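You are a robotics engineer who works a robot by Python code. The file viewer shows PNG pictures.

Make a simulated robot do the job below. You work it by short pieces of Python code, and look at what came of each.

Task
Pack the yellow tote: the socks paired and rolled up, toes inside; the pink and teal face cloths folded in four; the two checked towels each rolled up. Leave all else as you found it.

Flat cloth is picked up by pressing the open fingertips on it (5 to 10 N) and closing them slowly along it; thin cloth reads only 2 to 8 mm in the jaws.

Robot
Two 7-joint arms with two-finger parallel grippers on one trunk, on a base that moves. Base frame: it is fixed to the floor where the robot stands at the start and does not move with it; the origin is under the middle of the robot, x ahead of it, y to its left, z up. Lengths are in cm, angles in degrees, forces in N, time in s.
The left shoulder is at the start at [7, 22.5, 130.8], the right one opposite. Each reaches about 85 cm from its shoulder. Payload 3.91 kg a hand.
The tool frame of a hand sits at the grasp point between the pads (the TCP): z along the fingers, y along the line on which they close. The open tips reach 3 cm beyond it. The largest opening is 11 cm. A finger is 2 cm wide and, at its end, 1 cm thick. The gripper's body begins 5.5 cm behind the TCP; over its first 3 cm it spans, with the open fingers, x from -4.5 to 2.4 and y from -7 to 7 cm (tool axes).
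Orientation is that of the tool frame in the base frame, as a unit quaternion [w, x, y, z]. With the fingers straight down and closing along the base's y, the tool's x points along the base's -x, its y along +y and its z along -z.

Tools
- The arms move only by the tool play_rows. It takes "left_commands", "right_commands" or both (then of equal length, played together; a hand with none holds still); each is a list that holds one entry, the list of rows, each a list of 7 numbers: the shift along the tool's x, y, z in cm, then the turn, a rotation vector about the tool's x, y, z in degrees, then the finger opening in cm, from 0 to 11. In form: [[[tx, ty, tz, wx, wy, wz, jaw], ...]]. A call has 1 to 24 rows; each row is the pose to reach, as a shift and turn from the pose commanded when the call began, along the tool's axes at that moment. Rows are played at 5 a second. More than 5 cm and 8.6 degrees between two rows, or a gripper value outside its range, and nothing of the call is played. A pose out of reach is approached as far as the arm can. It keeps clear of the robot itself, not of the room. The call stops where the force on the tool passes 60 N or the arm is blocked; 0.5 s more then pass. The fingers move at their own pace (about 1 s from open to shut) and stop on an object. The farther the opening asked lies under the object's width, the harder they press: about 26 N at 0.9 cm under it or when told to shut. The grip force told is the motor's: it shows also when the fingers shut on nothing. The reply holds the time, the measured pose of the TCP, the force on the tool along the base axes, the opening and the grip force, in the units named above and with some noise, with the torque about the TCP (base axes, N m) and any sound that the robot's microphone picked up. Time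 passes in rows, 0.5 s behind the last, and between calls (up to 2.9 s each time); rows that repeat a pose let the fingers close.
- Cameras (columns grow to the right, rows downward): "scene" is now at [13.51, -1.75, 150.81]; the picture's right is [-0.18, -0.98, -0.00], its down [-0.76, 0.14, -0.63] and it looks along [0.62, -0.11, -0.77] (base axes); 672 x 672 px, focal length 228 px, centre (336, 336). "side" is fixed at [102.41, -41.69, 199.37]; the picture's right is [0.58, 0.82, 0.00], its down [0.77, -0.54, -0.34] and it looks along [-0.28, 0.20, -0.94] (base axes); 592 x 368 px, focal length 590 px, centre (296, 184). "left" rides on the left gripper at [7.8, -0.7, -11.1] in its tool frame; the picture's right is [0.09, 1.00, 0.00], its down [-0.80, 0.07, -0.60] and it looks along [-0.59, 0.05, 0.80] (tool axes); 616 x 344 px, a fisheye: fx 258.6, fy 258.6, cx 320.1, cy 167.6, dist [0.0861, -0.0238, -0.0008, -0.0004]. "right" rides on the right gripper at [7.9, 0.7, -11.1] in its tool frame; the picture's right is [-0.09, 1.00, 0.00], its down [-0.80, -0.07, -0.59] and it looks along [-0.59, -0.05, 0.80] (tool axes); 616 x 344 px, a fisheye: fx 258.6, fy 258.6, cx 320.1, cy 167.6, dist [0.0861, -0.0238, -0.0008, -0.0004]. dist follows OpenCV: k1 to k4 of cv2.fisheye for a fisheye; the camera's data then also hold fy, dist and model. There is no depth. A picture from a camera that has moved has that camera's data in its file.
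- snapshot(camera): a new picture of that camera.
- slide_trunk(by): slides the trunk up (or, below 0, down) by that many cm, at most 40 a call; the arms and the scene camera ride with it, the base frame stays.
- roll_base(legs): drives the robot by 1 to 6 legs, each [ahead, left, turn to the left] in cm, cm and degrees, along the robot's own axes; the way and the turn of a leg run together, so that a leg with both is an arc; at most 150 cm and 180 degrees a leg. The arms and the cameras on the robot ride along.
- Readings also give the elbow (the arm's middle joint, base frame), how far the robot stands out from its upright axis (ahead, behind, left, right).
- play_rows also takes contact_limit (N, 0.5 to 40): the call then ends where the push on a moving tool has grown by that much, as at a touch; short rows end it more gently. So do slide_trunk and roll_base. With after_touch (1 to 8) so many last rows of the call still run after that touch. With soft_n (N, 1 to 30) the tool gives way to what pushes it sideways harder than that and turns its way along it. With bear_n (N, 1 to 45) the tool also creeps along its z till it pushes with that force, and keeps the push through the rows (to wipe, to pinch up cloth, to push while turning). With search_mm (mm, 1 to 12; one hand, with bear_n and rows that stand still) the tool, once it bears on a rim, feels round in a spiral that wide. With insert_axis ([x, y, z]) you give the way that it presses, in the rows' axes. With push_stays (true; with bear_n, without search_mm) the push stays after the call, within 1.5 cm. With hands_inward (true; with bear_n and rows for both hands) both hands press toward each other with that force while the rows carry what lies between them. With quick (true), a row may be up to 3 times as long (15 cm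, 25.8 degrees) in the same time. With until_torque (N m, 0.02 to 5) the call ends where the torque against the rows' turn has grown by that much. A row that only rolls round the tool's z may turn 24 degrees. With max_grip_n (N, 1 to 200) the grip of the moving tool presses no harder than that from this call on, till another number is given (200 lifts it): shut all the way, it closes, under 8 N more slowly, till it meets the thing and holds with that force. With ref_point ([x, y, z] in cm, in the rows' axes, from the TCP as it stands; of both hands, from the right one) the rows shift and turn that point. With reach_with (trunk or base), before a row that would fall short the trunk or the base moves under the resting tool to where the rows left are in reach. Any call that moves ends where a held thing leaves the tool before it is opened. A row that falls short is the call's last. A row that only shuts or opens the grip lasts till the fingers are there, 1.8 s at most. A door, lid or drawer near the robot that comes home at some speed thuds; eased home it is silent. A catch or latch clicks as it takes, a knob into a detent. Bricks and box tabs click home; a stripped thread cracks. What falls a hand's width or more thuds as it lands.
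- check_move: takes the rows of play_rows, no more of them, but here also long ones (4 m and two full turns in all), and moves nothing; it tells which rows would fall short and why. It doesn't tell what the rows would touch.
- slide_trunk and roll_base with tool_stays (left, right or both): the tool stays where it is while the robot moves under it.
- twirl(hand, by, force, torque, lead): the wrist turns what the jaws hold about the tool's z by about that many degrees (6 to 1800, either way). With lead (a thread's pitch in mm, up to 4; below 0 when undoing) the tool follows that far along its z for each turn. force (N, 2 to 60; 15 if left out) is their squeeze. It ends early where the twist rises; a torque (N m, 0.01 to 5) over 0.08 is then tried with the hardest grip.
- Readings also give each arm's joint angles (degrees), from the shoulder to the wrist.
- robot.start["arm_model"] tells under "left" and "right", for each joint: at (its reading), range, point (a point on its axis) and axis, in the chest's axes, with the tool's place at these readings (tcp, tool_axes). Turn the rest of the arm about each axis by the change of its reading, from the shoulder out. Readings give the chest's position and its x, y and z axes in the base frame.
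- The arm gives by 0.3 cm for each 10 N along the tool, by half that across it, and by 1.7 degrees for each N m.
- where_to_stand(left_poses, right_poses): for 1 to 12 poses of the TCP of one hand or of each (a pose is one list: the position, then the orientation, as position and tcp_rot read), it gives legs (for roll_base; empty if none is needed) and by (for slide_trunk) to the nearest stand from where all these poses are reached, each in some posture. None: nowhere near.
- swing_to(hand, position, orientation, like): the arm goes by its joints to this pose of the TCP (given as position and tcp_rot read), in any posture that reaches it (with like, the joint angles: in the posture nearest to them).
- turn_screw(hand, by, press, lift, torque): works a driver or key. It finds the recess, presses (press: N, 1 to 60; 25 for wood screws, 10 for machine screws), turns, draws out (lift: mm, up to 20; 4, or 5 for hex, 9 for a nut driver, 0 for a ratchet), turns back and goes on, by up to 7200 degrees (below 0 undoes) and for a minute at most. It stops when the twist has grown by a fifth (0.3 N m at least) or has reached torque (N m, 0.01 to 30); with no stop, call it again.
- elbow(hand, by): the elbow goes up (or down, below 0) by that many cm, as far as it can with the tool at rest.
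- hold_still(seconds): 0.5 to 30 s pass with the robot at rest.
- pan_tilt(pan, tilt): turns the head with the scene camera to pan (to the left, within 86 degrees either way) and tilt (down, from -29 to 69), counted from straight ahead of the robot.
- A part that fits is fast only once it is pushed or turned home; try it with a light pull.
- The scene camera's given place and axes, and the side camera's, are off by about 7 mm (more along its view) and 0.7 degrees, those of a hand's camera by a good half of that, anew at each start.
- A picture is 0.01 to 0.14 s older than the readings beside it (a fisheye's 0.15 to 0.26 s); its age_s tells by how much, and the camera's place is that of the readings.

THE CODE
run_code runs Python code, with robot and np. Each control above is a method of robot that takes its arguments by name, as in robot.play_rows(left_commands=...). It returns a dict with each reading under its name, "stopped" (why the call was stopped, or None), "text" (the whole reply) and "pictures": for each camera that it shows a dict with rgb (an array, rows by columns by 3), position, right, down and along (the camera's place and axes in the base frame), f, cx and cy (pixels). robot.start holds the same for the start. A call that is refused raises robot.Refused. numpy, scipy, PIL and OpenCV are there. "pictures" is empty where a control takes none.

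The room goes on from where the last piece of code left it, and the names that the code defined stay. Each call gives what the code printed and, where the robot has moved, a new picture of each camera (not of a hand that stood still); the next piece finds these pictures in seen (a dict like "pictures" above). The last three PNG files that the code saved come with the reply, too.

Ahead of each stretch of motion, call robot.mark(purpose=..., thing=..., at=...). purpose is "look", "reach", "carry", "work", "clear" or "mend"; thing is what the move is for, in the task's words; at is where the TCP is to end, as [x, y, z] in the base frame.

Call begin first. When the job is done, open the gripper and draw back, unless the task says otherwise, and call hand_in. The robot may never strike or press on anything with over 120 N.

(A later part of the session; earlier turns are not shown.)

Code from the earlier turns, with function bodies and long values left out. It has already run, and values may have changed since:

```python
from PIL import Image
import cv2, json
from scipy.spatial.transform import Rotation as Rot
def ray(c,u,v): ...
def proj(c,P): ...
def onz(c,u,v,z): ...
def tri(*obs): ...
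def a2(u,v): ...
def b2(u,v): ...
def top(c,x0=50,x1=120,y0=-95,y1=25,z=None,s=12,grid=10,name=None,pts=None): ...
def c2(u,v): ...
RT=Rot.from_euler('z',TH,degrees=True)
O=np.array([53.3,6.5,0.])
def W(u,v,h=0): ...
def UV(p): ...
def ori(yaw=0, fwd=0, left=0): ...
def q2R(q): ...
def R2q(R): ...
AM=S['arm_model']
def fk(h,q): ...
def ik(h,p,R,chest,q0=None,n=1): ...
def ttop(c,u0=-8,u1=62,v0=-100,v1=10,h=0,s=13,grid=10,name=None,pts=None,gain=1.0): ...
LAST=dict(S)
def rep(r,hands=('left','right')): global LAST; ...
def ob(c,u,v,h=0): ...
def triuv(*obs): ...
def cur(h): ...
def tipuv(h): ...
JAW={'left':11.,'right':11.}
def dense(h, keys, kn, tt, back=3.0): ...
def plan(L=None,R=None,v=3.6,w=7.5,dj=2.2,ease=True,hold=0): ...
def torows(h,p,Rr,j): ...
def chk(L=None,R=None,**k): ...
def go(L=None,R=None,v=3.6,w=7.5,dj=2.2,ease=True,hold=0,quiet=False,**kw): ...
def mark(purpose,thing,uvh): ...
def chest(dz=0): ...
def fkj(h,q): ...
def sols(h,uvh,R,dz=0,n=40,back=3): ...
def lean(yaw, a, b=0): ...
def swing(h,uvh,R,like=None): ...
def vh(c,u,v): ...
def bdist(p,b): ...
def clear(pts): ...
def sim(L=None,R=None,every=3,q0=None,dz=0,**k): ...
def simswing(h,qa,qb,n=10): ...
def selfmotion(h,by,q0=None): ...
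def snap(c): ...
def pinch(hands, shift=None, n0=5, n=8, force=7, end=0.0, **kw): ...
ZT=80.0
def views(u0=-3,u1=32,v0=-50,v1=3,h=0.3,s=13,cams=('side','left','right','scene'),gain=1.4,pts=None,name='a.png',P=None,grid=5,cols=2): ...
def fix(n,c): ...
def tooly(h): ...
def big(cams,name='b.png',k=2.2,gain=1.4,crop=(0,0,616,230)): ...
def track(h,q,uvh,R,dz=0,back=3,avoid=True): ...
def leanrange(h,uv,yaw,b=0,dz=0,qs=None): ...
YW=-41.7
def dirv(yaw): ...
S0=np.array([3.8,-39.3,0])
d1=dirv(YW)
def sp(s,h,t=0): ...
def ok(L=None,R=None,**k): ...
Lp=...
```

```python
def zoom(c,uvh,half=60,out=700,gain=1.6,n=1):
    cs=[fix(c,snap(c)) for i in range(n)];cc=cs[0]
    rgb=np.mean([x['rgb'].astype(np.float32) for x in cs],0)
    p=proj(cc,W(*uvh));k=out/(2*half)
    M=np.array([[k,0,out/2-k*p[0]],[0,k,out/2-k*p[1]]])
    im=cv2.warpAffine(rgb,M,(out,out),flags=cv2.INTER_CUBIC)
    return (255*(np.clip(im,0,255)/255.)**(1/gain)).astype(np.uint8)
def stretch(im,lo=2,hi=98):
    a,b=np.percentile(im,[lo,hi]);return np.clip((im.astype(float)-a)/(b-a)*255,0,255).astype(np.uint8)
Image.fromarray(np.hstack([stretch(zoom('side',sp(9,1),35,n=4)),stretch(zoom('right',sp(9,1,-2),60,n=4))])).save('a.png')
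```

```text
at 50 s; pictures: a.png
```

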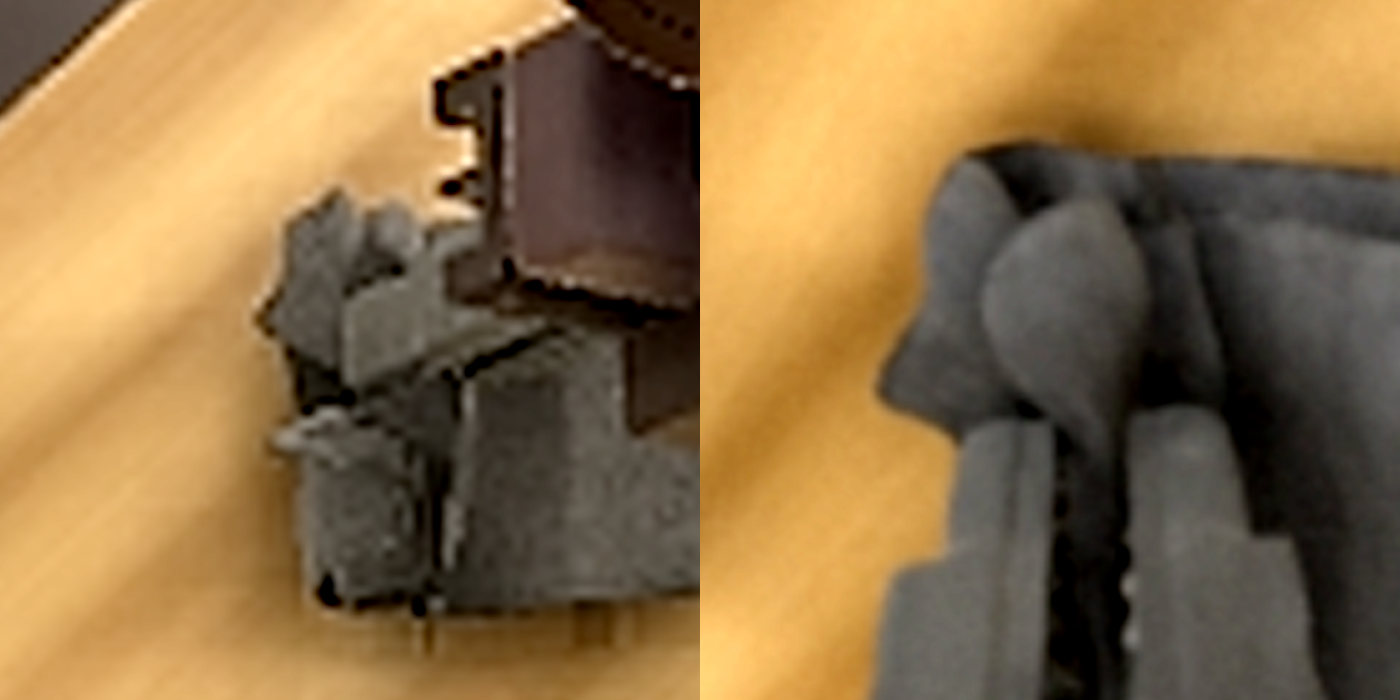

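```python
def toolv(h,v): return RT.inv().apply(cur(h)[1].apply(v))
t0=tipuv('right');y=toolv('right',[0,1,0]);z=toolv('right',[0,0,1])
k1=t0-1.0*y-.3*z;k2=t0-1.2*y-2.5*z+[0,0,.5]
keys=[(k1,None,2.6),(k2,lean(YW,-32),3.2),(sp(9.5,5.5),lean(YW,0),5)]
print(ok(R=keys))
mark('work','the socks, rolled from the toes',tuple(sp(9.5,5.5)))
r=go(R=keys,v=2,dj=1)
Image.fromarray(np.hstack([stretch(zoom('side',sp(9,1),45,n=2)),stretch(zoom('right',sp(9,1,-1),70,n=2))])).save('a.png')
```

```text
8 rows: every row is in reach
t=52.0 stopped=None
 right tip [ 10.13 -32.26   5.44] gap 4.84 F [-0.9, 1.6, -0.7] q [-10   3 -25  98  18 -87  50] elb [-23. -46.  31.]
 >> right joints allow a turn about the tool's z of: [130.0, -350.0] | stops so far: 2
at 52 s; pictures: scene, right, side, a.png
```

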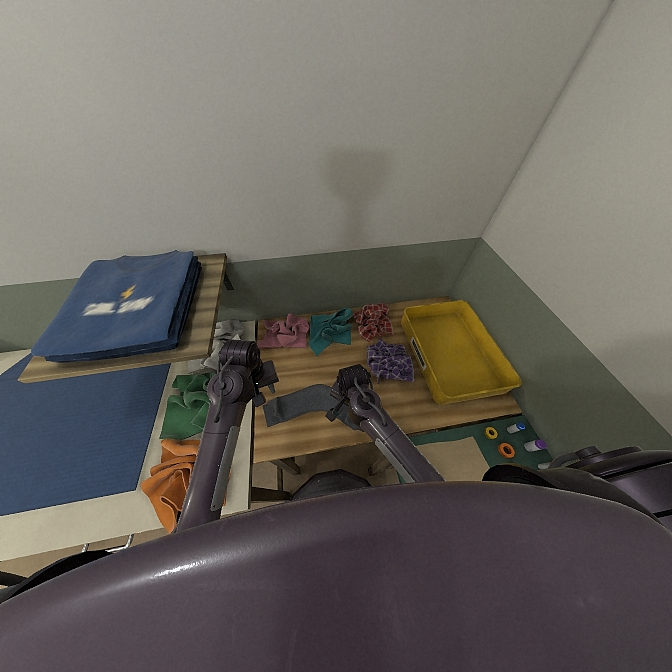

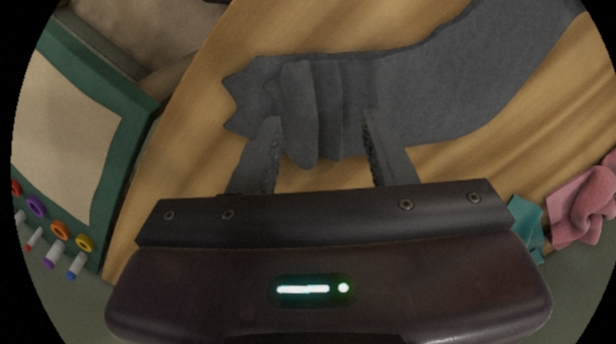

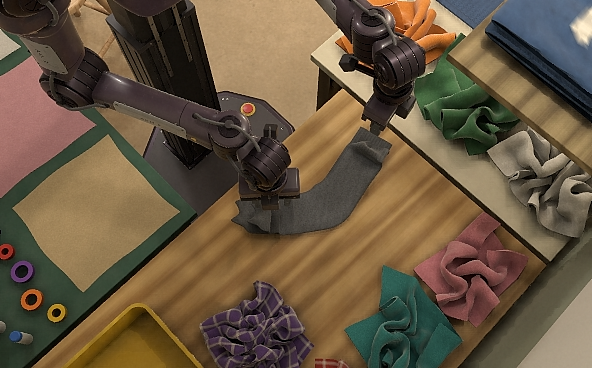

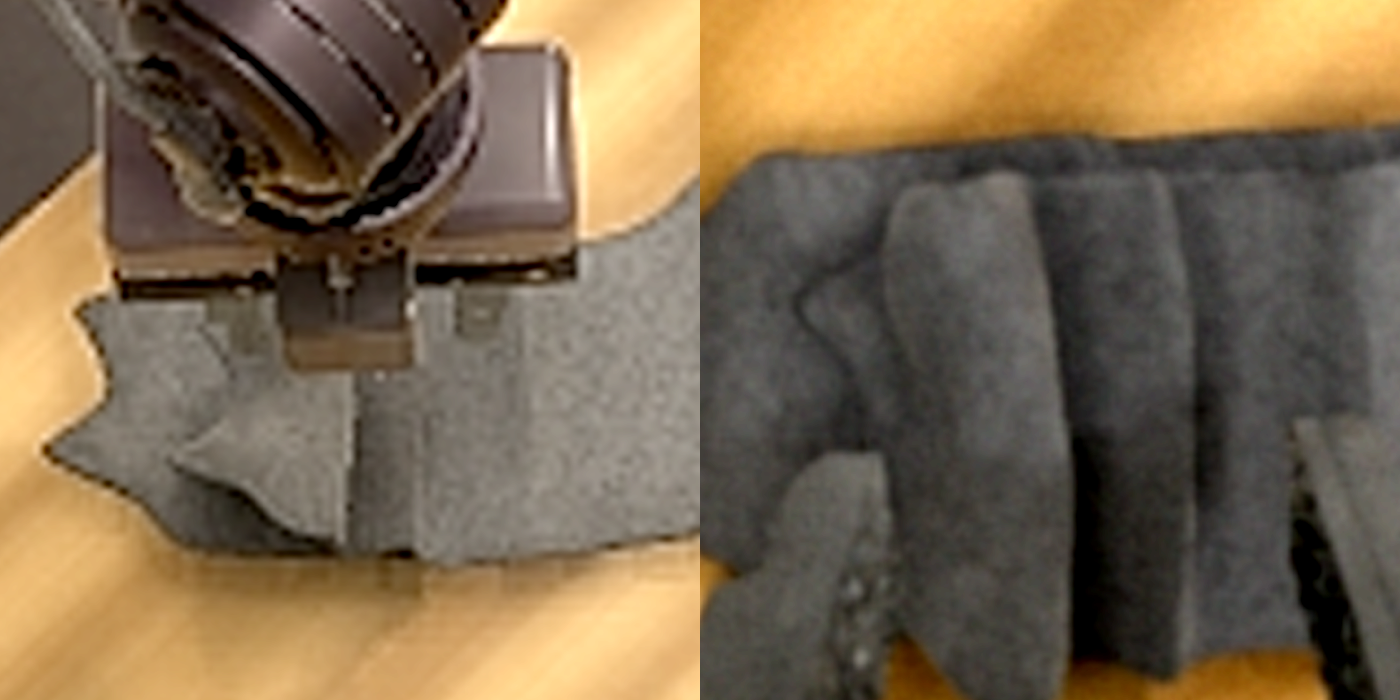

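```python
def stop_(c,s0,s1,t0,t1,h,k=40,name=None,gain=1.6,n=2,pts=None,g=1):
    # top view in strip coordinates: s to the right, t upward
    cs=[fix(c,snap(c)) for i in range(n)] if isinstance(c,str) else [c];cc=cs[0]
    rgb=np.mean([x['rgb'].astype(np.float32) for x in cs],0)
    SS,TT=np.meshgrid(s0+(np.arange(int((s1-s0)*k))+.5)/k,t0+(np.arange(int((t1-t0)*k))+.5)/k)
    a=np.array([d1[1],-d1[0],0])
    P=(S0+SS[...,None]*d1+TT[...,None]*a+[0,0,h])@RT.as_matrix().T+O+[0,0,ZT]
    uv=proj(cc,P).astype(np.float32)
    im=stretch(cv2.remap(rgb,uv[...,0],uv[...,1],cv2.INTER_CUBIC),1,85).copy()
    for s in np.arange(np.ceil(s0),s1,g):
        x=int((s-s0)*k);cv2.line(im,(x,0),(x,12),(255,255,0),1);cv2.putText(im,'%g'%s,(x-6,26),0,.45,(0,255,255),1,cv2.LINE_AA)
        for t in np.arange(np.ceil(t0),t1,g): cv2.circle(im,(x,int((t-t0)*k)),1,(255,0,0),-1)
    for t in np.arange(np.ceil(t0),t1,g): cv2.putText(im,'%g'%t,(2,int((t-t0)*k)+4),0,.45,(0,255,255),1,cv2.LINE_AA)
    return im
Image.fromarray(np.vstack([stop_('right',1,28,-7,7,.5),stop_('side',1,28,-7,7,.5)])).save('a.png')
```

```text
at 52 s; pictures: a.png
```

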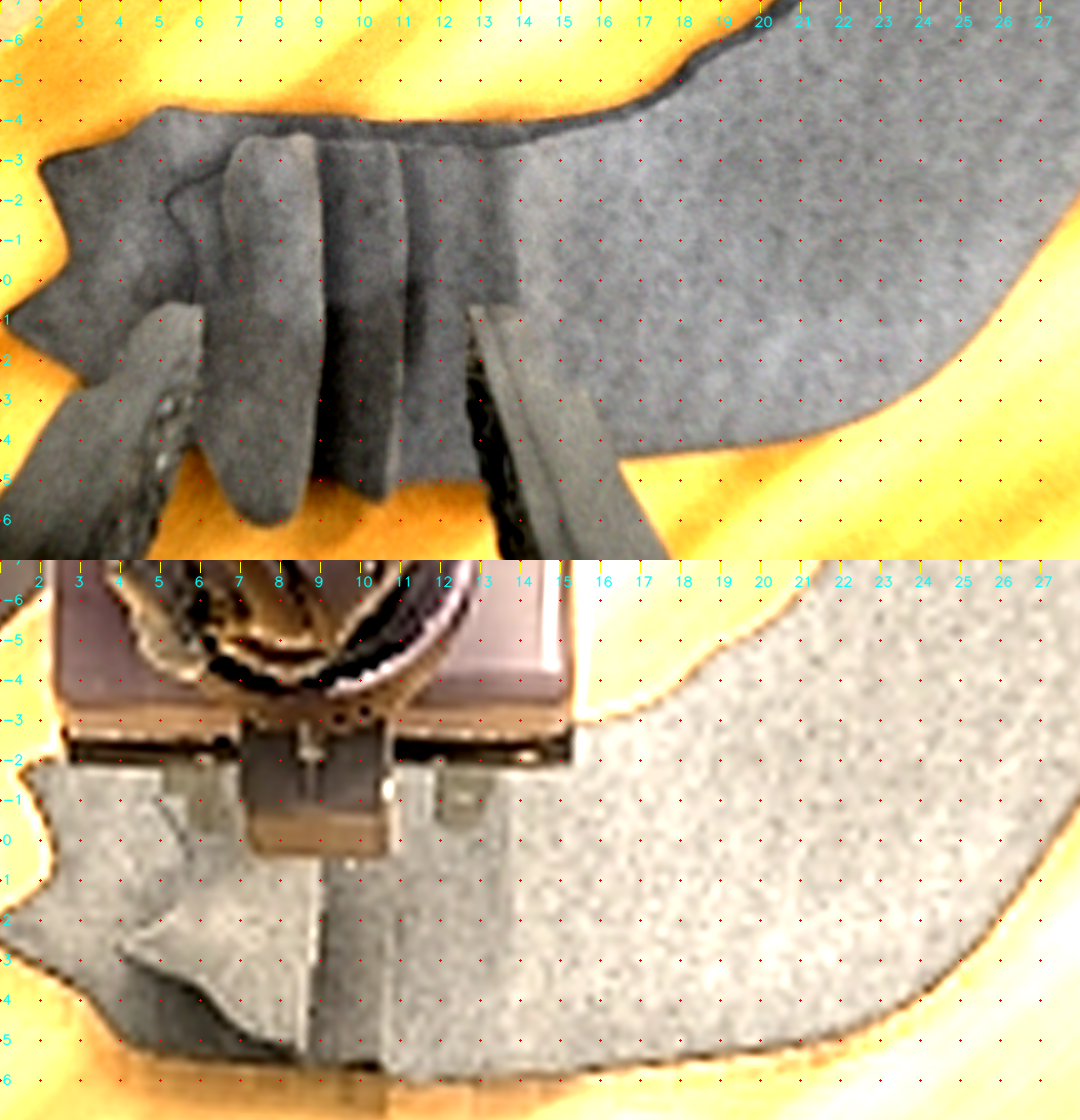

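```python
mark('mend','the toes of the socks',tuple(sp(5.8,.3,.4)))
r=go(R=[(sp(5.9,3,.4),lean(YW,2),4.6),(sp(5.8,.9,.4),lean(YW,2),4.6)],v=2)
r=pinch(['right'],{'right':0},n0=4,n=5)
Image.fromarray(np.vstack([stop_('right',1,28,-7,7,.5),stop_('side',1,28,-7,7,.5)])).save('a.png')
```

```text
t=53.4 stopped=None
 right tip [  7.9  -35.23   0.95] gap 4.55 F [-0.3, 1.1, 0.3] q [-16   1 -18  96  15 -78  45] elb [-26. -45.  31.]
 >> right joints allow a turn about the tool's z of: [60.0, -360.0] | stops so far: 2
t=57.0 stopped=None
 right tip [  8.11 -35.11   0.46] gap 0.46 F [0.1, 1.9, 7.6] q [-16   1 -18  94  15 -76  45] elb [-26. -45.  31.]
 >> right joints allow a turn about the tool's z of: [50.0, -360.0] | stops so far: 2
at 57 s; pictures: scene, right, side, a.png
```

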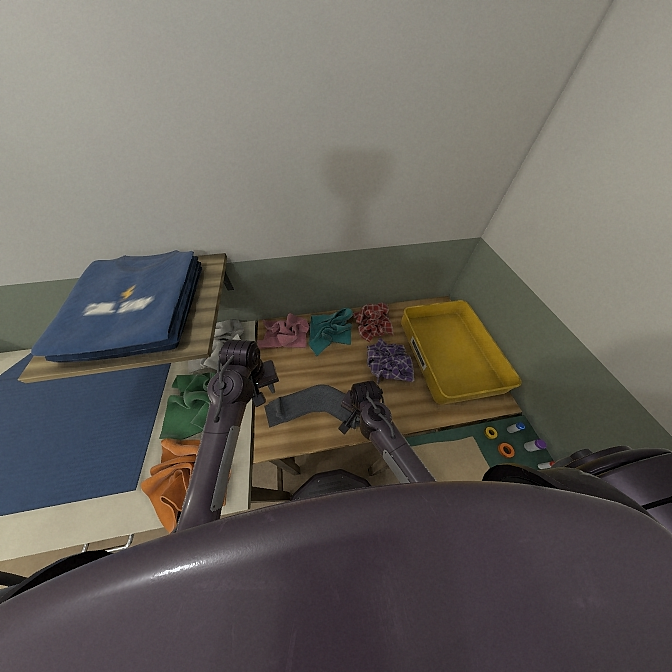

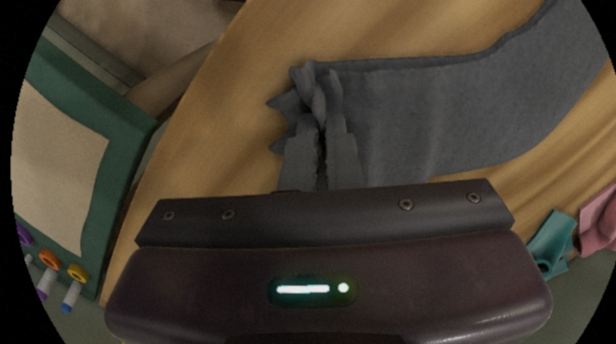

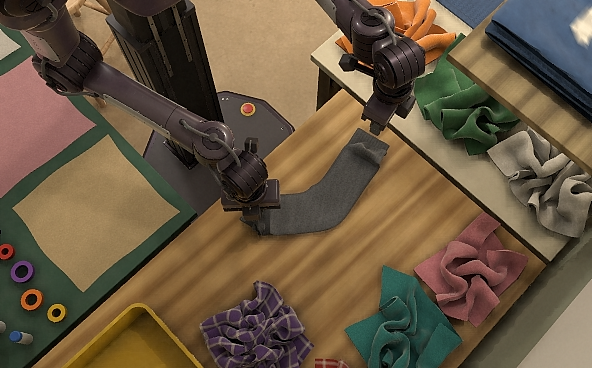

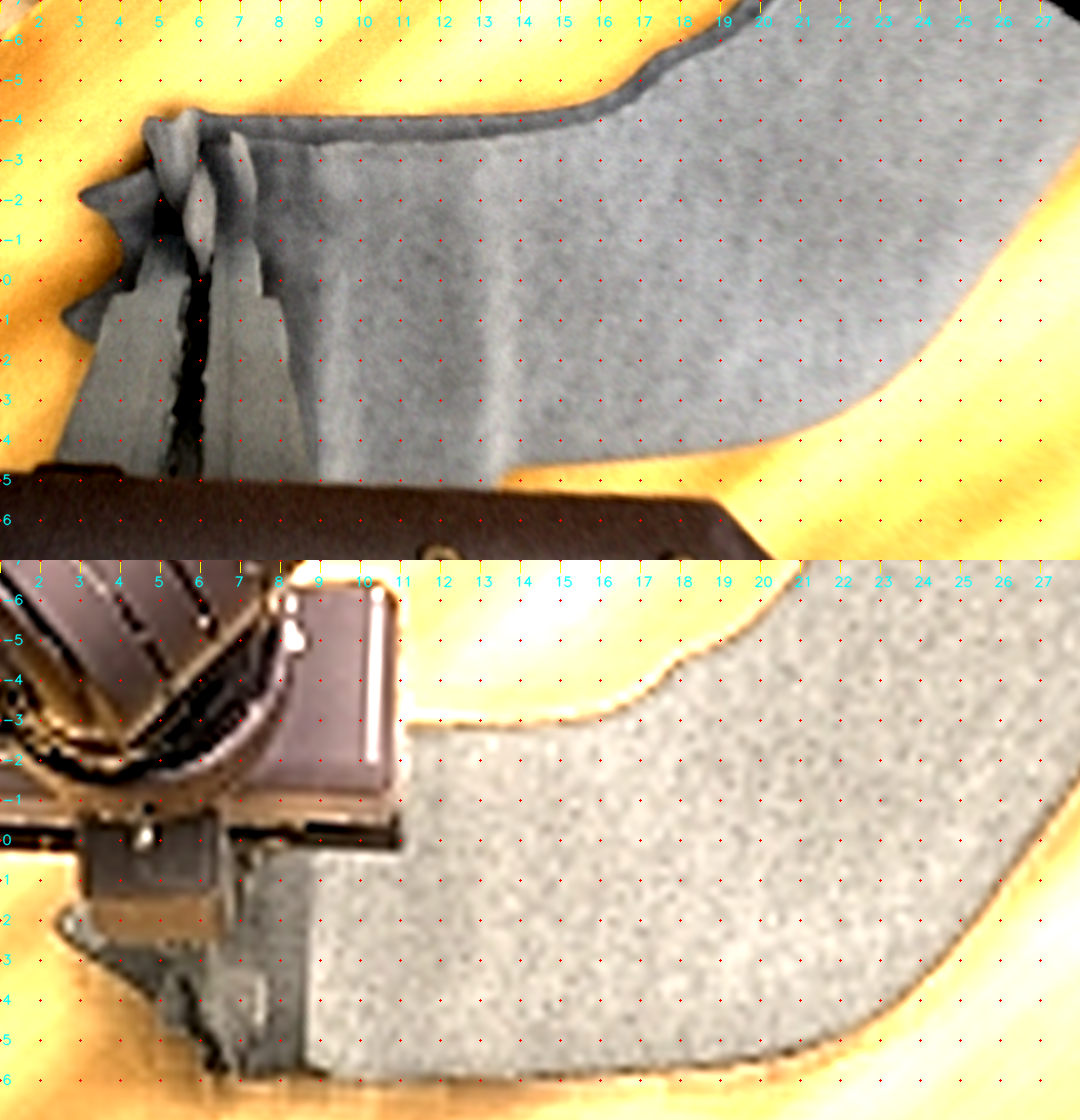

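```python
mark('work','the socks, rolled from the toes',tuple(sp(11.5,2,.4)))
keys=[(sp(7.5,4.5,.4),lean(YW,-5),0),(sp(11,5.3,.4),lean(YW,-25),0),(sp(12,3.2,.4),lean(YW,-36),0)]
print(ok(R=keys))
r=go(R=keys,v=1.6,w=6)
Image.fromarray(np.hstack([stretch(zoom('side',sp(10,1),45,n=2),1,85),stretch(zoom('right',sp(11,1,-2),70,n=2),1,85)])).save('a.png')
```

```text
7 rows: every row is in reach
t=59.6 stopped=None
 right tip [ 11.97 -30.59   2.78] gap 0.46 F [-0.5, -0.6, 0.8] q [  23   -7  -43   48   17 -107   62] elb [ -7. -40.  34.]
 >> right joints allow a turn about the tool's z of: [10.0, -50.0] | stops so far: 2
at 60 s; pictures: scene, right, side, a.png
```

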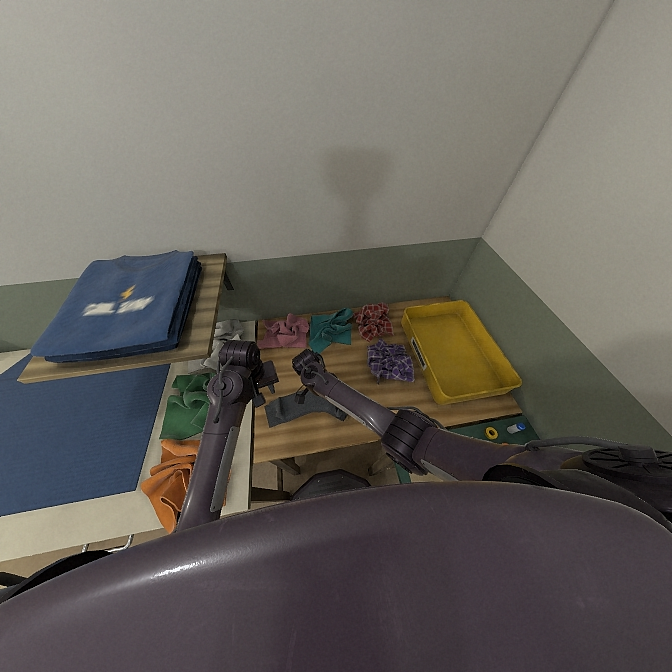

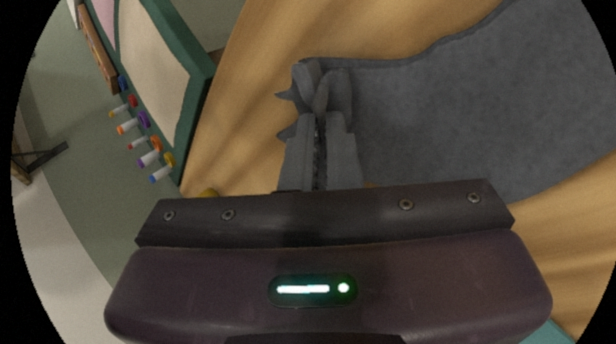

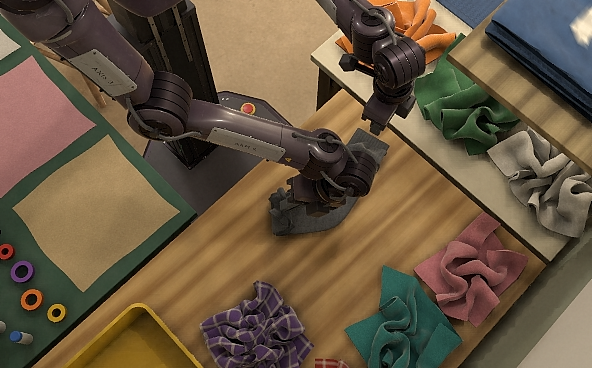

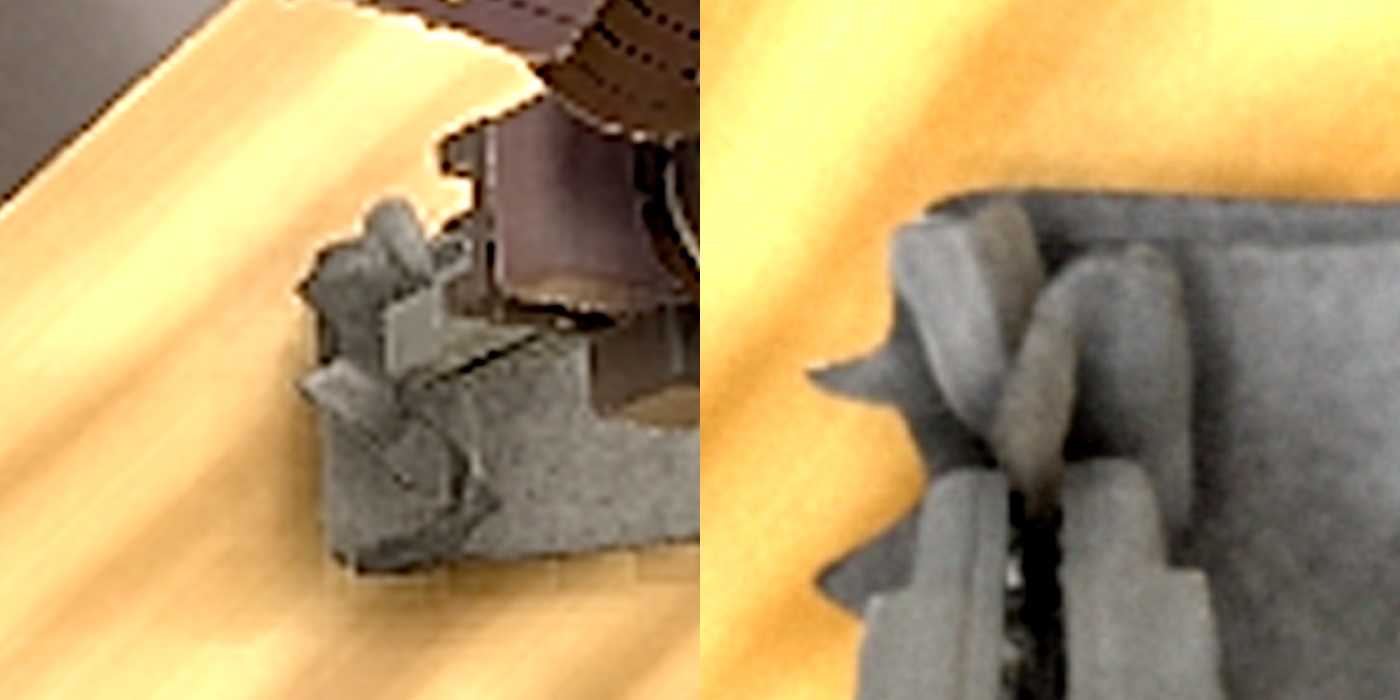

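```python
R1=lean(YW,-32)
y=RT.inv().apply(R1.apply([0,1,0]));z=RT.inv().apply(R1.apply([0,0,1]))
t0=sp(13.4,1.9,.4)
keys=[(t0,R1,0)]
print(ok(R=keys))
r=go(R=keys,v=1.2,quiet=True)
keys=[(t0-.7*y,None,2.0),(t0-.5*y-2.6*z+[0,0,.4],lean(YW,-26),2.6),(sp(12,6,.4),lean(YW,0),5)]
print(ok(R=keys))
r=go(R=keys,v=2,dj=1)
def look2(s0=1,s1=28,h=.5,hand='right'): Image.fromarray(np.vstack([stop_(hand,s0,s1,-7,7,h),stop_('side',s0,s1,-7,7,h)])).save('a.png')
look2()
```

```text
1 rows: right hand would fall short: row 1 (row 1: the arm would meet the robot's body; short by 1.3 cm and 4.0 degrees; the last pose is in reach with the trunk moved by -5.0 cm)
7 rows: right hand would fall short: row 1 (row 1: the arm would meet the robot's body; short by 0.6 cm and 0.0 degrees; another posture of the arm reaches the last pose)
t=61.2 stopped=None
 right tip [ 12.1  -30.46   2.65] gap 1.36 F [-0.9, 0.1, 0.9] q [  23   -8  -43   48   17 -106   63] elb [ -7. -40.  34.]
 >> right hand out of reach, approached as far as the arm can: row 2 (row 2: the arm would meet the robot's body; short by 0.6 cm and 0.0 degrees) | right joints allow a turn about the tool's z of: [0.0, -50.0] | stops so far: 2
at 61 s; pictures: scene, right, side, a.png
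```

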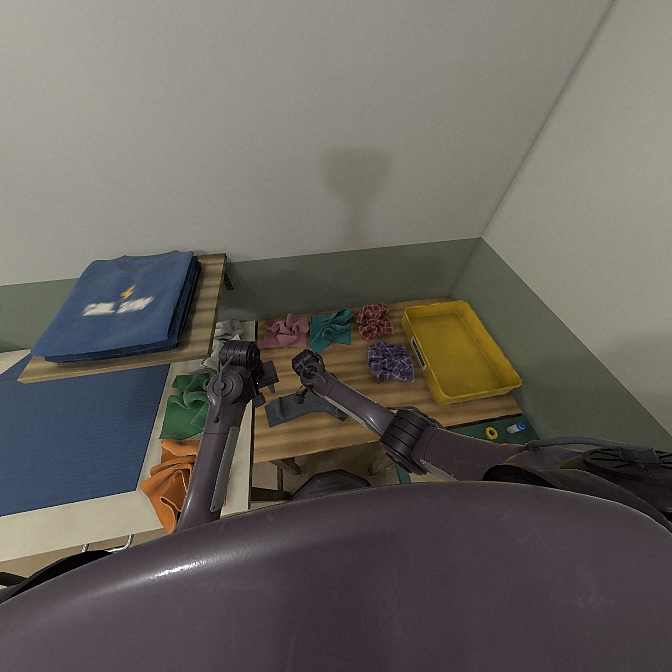

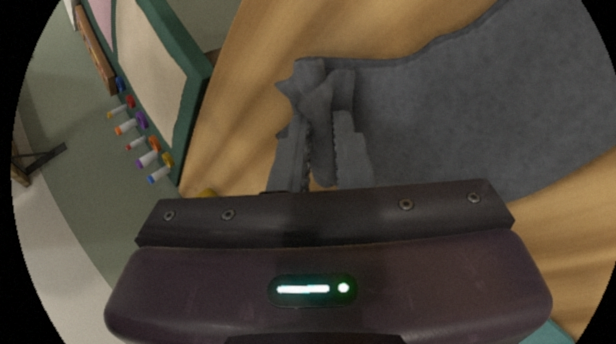

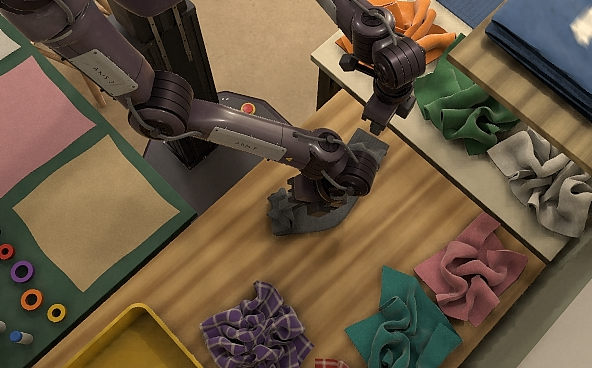

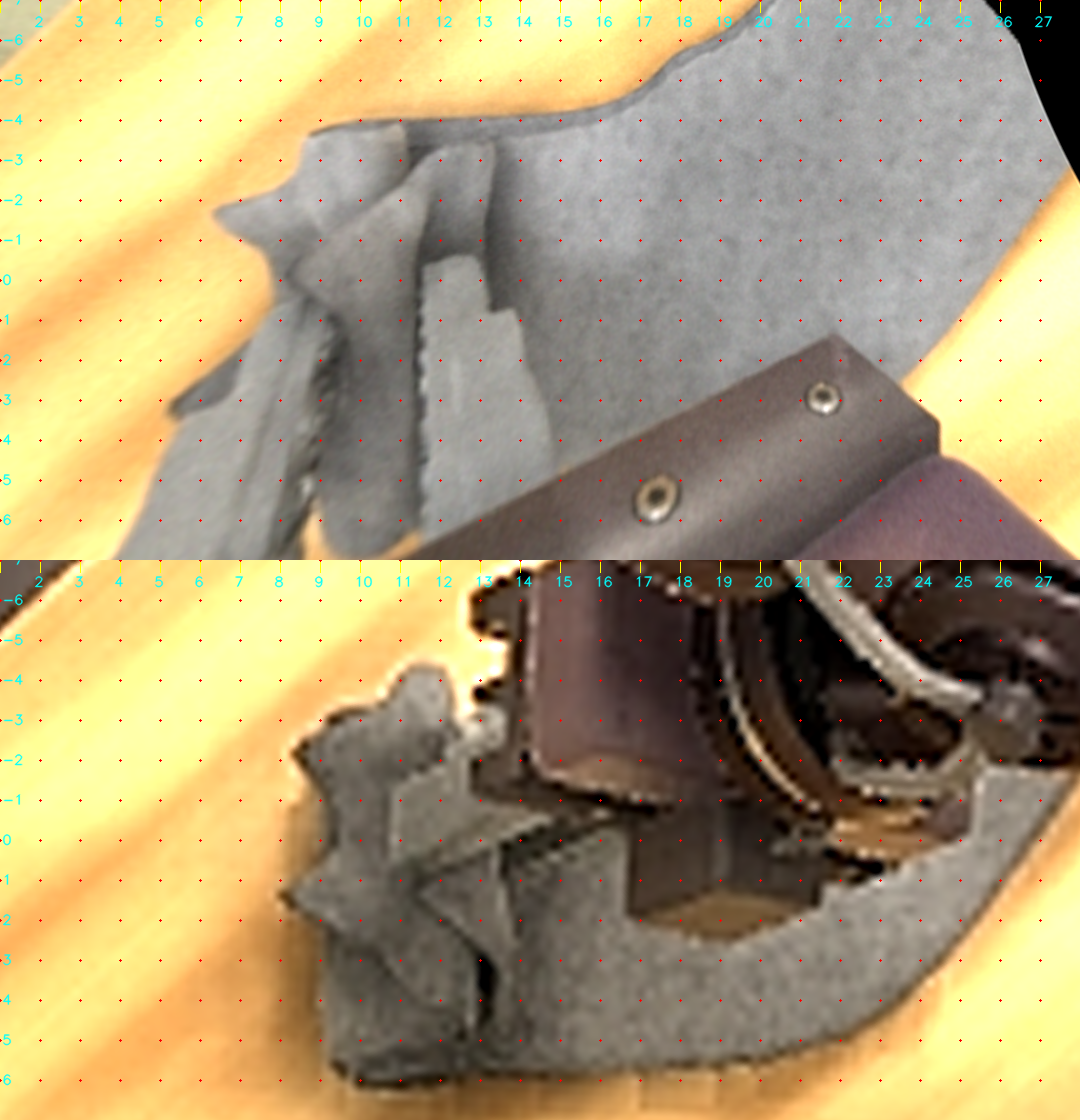

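```python
JAW['right']=1.36
def G(L=None,R=None,**k):
    pk={a:k[a] for a in ('v','w','dj','ease','hold') if a in k}
    t=ok(L,R,**pk)
    if 'every row is in reach' not in t: raise RuntimeError(t)
    r=go(L,R,**k)
    if r['stopped'] or 'out of reach' in r['text'] or 'leant' in r['text']: raise RuntimeError(r['text'][-400:])
    return r
keys=[(sp(11.9,2.7,.4),lean(YW,-34),0),(sp(13,2.7,.4),lean(YW,-26),0),(sp(14,1.6,.4),lean(YW,-22),0)]
r=G(R=keys,v=1.0,dj=.7)
look2()
```

```text
t=62.9 stopped=None
 right tip [ 13.37 -29.14   1.68] gap 0.46 F [-2.4, -2.0, 0.5] q [ 15  -4 -39  62  19 -98  60] elb [-10. -42.  32.]
 >> right joints allow a turn about the tool's z of: [60.0, -60.0] | stops so far: 2
at 63 s; pictures: scene, right, side, a.png
```

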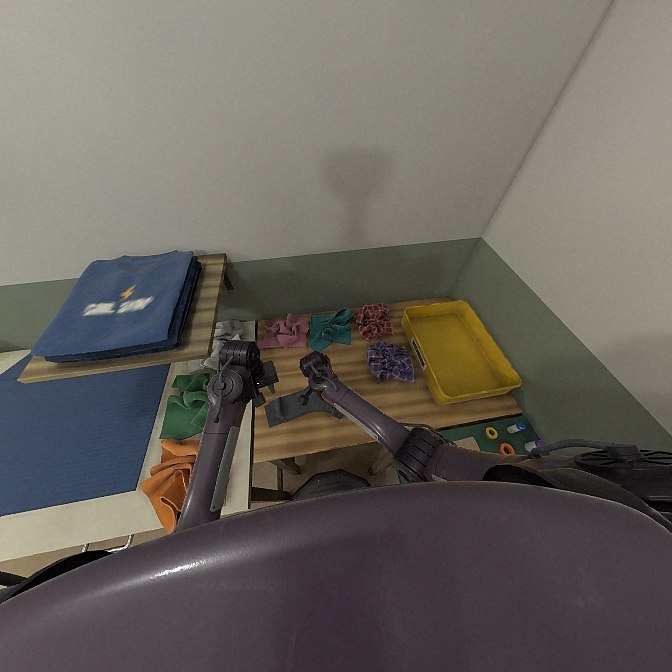

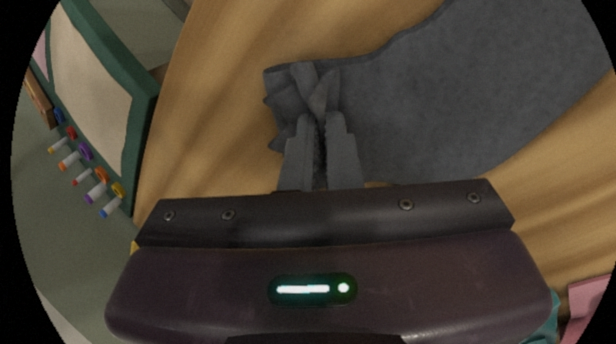

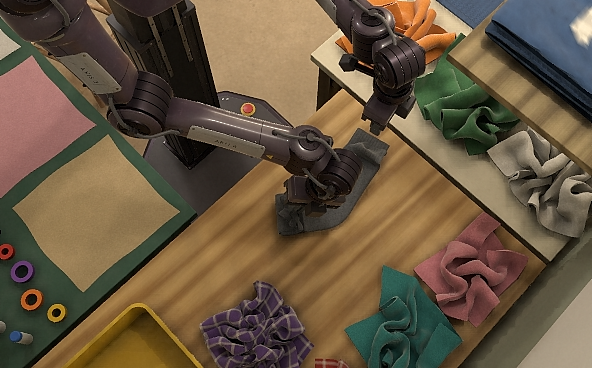

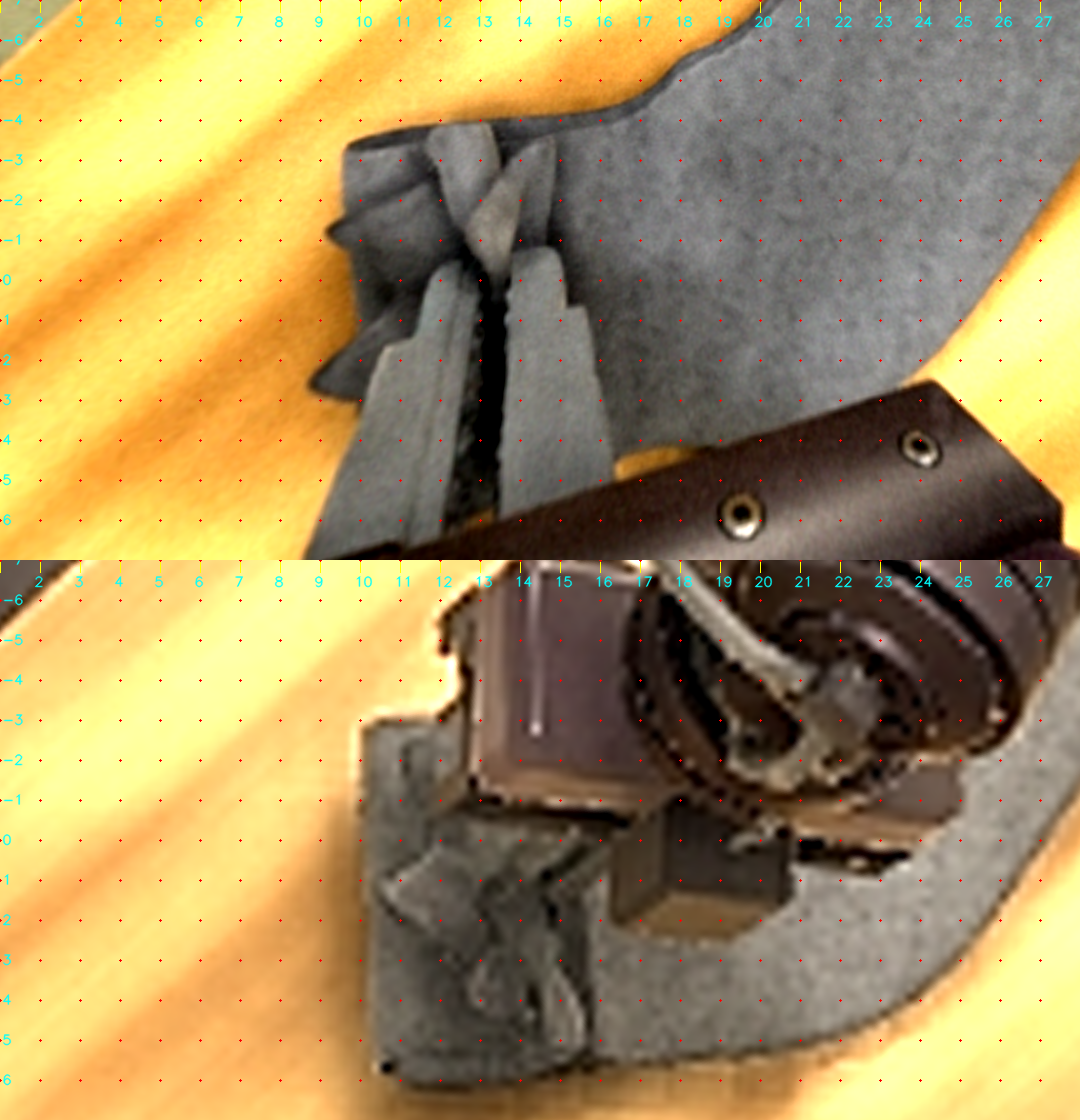

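```python
t0=tipuv('right');y=toolv('right',[0,1,0]);z=toolv('right',[0,0,1])
keys=[(t0-.3*y,None,2.0),(t0-2.8*z+[0,0,.4],lean(YW,-14),2.6),(sp(13,6,.4),lean(YW,5),6)]
r=G(R=keys,v=2,dj=1.2)
look2()
```

```text
t=65.2 stopped=None
 right tip [ 12.83 -29.89   5.87] gap 5.97 F [0.0, -2.4, 0.7] q [ -8  -1 -24  96  17 -84  48] elb [-22. -44.  31.]
 >> right joints allow a turn about the tool's z of: [80.0, -360.0] | stops so far: 2
at 65 s; pictures: scene, right, side, a.png
```

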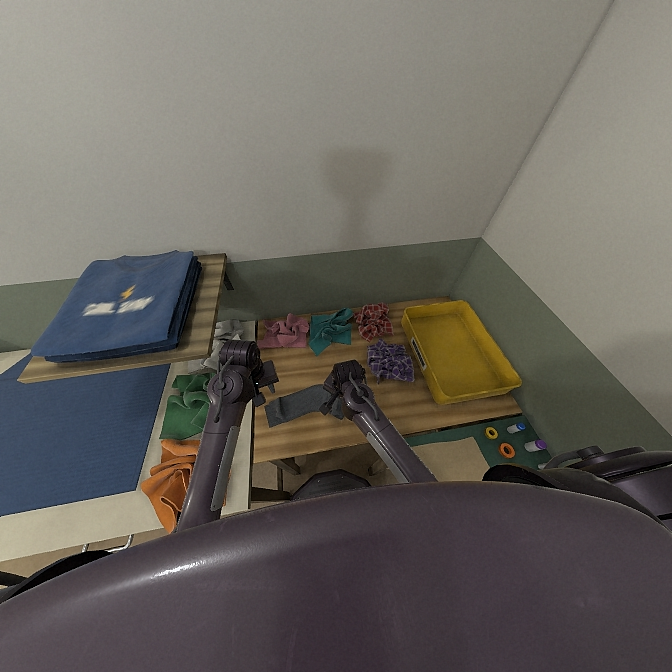

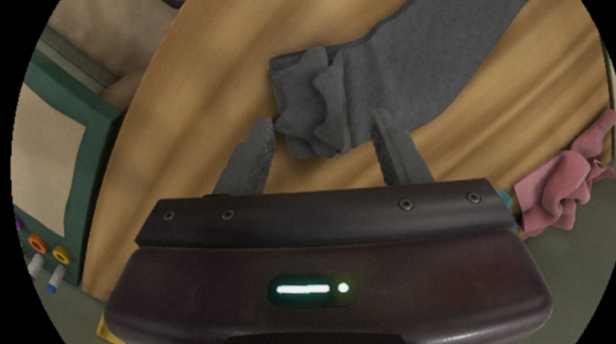

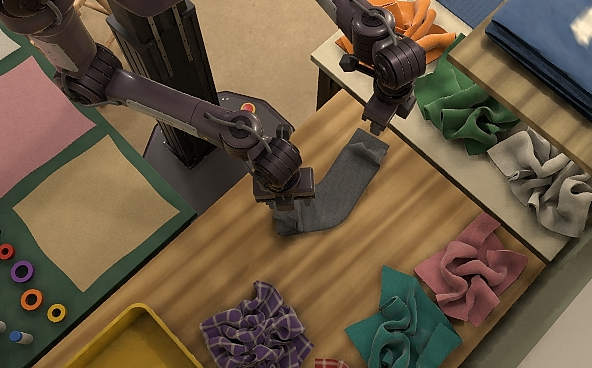

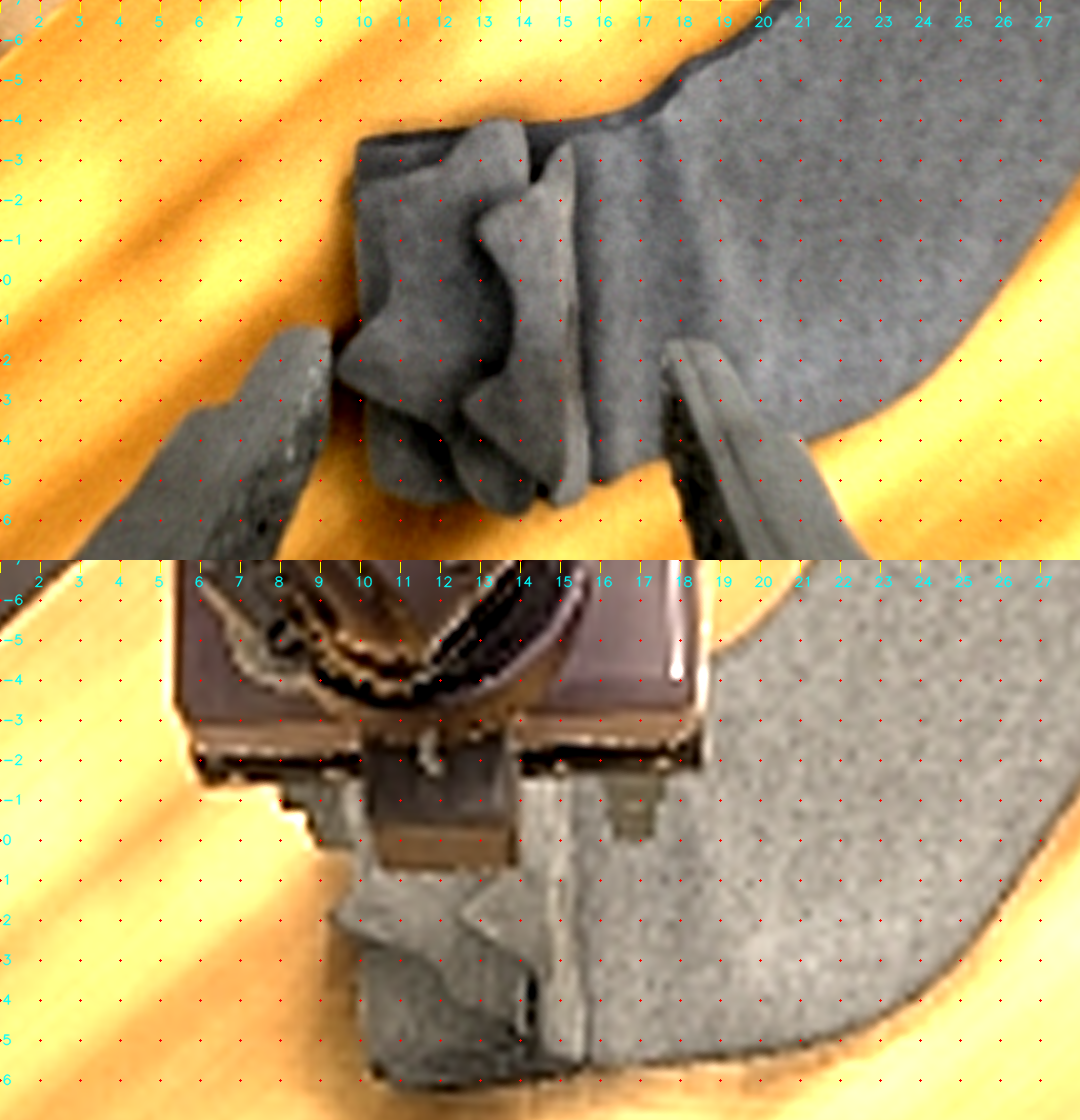

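```python
def edge2tip(s,h,gap,a,side=-1):
    # tip centre from the place of one finger's pad edge (side -1: rear finger)
    return s-side*gap/2*np.cos(np.radians(a)),h-side*gap/2*np.sin(np.radians(a))
def K(s,h,gap,a,t=0.,yaw=None,side=-1,b=0,cmd=None):
    ss,hh=edge2tip(s,h,gap,a,side) if side else (s,h)
    return (sp(ss,hh,t),lean(YW if yaw is None else yaw,a,b),gap if cmd is None else cmd)
keys=[K(8.2,2.6,4.6,32,.8),K(9.2,.8,4.4,40,.8)]
_=sim(R=keys,every=2)
print(ok(R=keys+[K(11.2,.8,1.2,40,.8)]))
```

```text
r 0 err 0.0 [-13  -4 -18  99  14 -80  44] elb [-24. -42.  31.] (17.1, 'table', 4)
r 2 err 0.0 [-23 -22   6 103  -7 -66  32] elb [-29. -34.  35.] (15.0, 'table', 4)
r 4 err 0.0 [-21 -23  22  96 -42 -51  48] elb [-28. -34.  34.] (11.1, 'table', 4)
r 5 err 0.0 [-20 -23  25  93 -45 -48  48] elb [-28. -34.  34.] (9.9, 'table', 4)
right worst (9.9, 'table', 4)
8 rows: every row is in reach
at 65 s; pictures: scene, side
```

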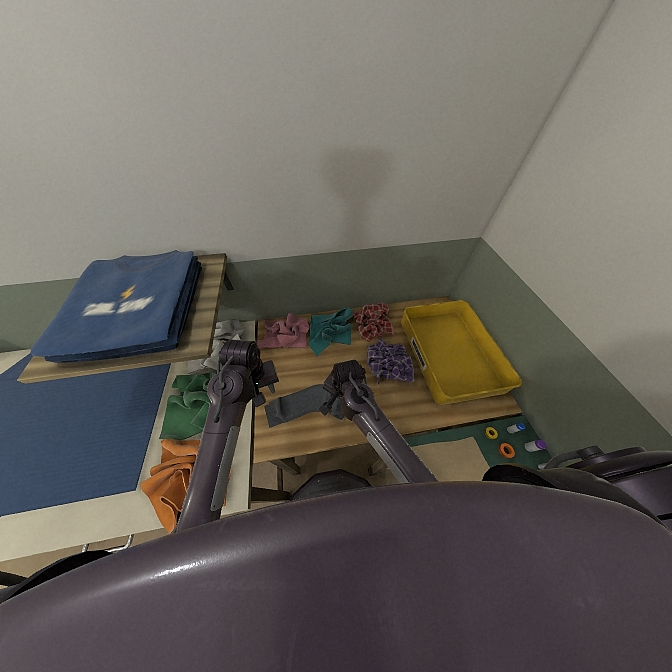

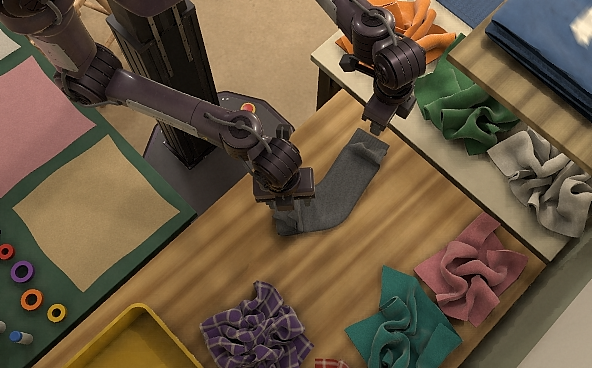

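```python
def step_ik(h,q,pl,Rl):
    rg=np.array(AM[h]['range'],float)
    for it in range(60):
        a,b,pts,J=fkj(h,q);e=np.r_[pl-a,20*Rot.from_matrix(Rl@b.T).as_rotvec()]
        if np.linalg.norm(e)<.02: break
        lo=rg[:,0].copy();hi=rg[:,1];lo[1]=max(-23,min(-1.5-.3*max(q[0],0),q[1]))
        free=np.ones(7,bool)
        for k in range(3):
            Jf=J*free;d=Jf.T@np.linalg.solve(Jf@Jf.T+1e-3*np.eye(6),e)
            bad=((q<=lo+1e-6)&(d<0))|((q>=hi-1e-6)&(d>0))
            if not bad.any(): break
            free&=~bad
        d*=min(1,5/max(np.abs(d).max(),1e-9));q=np.clip(q+d,lo,hi)
    return q,np.linalg.norm(e),pts
def sim(L=None,R=None,every=3,q0=None,dz=0,show=True,**k):
    D=plan(L,R,**k);cp,cR=chest(dz);out={}
    for h,(p,Rr,j) in D.items():
        q=np.array(LAST[h+'_joint angles'] if q0 is None else q0,float);worst=(99,);me=0
        for i in range(len(j)):
            q,e,pts=step_ik(h,q,cR.T@(p[i]-cp),cR.T@Rr[i].as_matrix());me=max(me,e)
            P=UV((cR@pts.T).T+cp);c=clear(P);worst=min(worst,c)
            if show and (i%every==0 or i==len(j)-1): print(h[0],i,'err %.1f'%e,q.round().astype(int),'elb',P[3].round(0),c)
        if show: print(h,'worst',worst)
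        out[h]=(q,worst,round(me,1))
    return out
_=sim(R=keys+[K(11.2,.8,1.2,40,.8)],every=1)
```

```text
r 0 err 0.0 [-12  -2 -17  99   1 -80  57] elb [-24. -43.  31.] (17.1, 'table', 4)
r 1 err 0.0 [-17  -2  -9 102 -20 -72  69] elb [-27. -44.  32.] (16.4, 'table', 4)
r 2 err 0.0 [-20  -2  -3 102 -30 -63  73] elb [-28. -44.  32.] (15.3, 'table', 4)
r 3 err 0.0 [-23  -1   1 101 -36 -54  74] elb [-29. -44.  32.] (13.8, 'table', 4)
r 4 err 0.0 [-24  -1   4  98 -39 -44  73] elb [-30. -44.  33.] (11.9, 'table', 4)
r 5 err 0.0 [-23  -1   5  93 -40 -36  71] elb [-29. -44.  32.] (9.7, 'table', 4)
r 6 err 0.0 [-22  -2   4  91 -39 -35  70] elb [-29. -44.  32.] (9.0, 'table', 4)
r 7 err 0.0 [-22  -2   4  91 -39 -35  70] elb [-29. -44.  32.] (8.8, 'table', 4)
right worst (8.8, 'table', 4)
at 65 s; pictures: none, as the robot has not moved
```

```python
mark('work','the socks, rolled from the toes',tuple(sp(11.5,1.2,.8)))
r=G(R=keys,v=2.5,quiet=True)
r=G(R=[K(10.6,.8,3.6,40,.8),K(11.3,.8,1.2,40,.8,cmd=1.2),K(11.3,.8,1.2,40,.8,cmd=0)],v=.8,dj=.8,hold=2,max_grip_n=10)
def prof(uvh,hand='right'): Image.fromarray(np.hstack([stretch(zoom('side',uvh,45,n=2),1,85),stretch(zoom(hand,uvh,80,n=2),1,85)])).save('a.png')
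prof(sp(13,1,-1))
```

```text
t=70.7 stopped=None
 right tip [ 12.22 -30.95   1.22] gap 0.72 F [-0.5, 0.8, 0.0] q [-22  -8   9  91 -40 -39  63] elb [-29. -41.  32.]
 >> right joints allow a turn about the tool's z of: [0.0, -340.0] | stops so far: 2
at 71 s; pictures: scene, right, side, a.png
```

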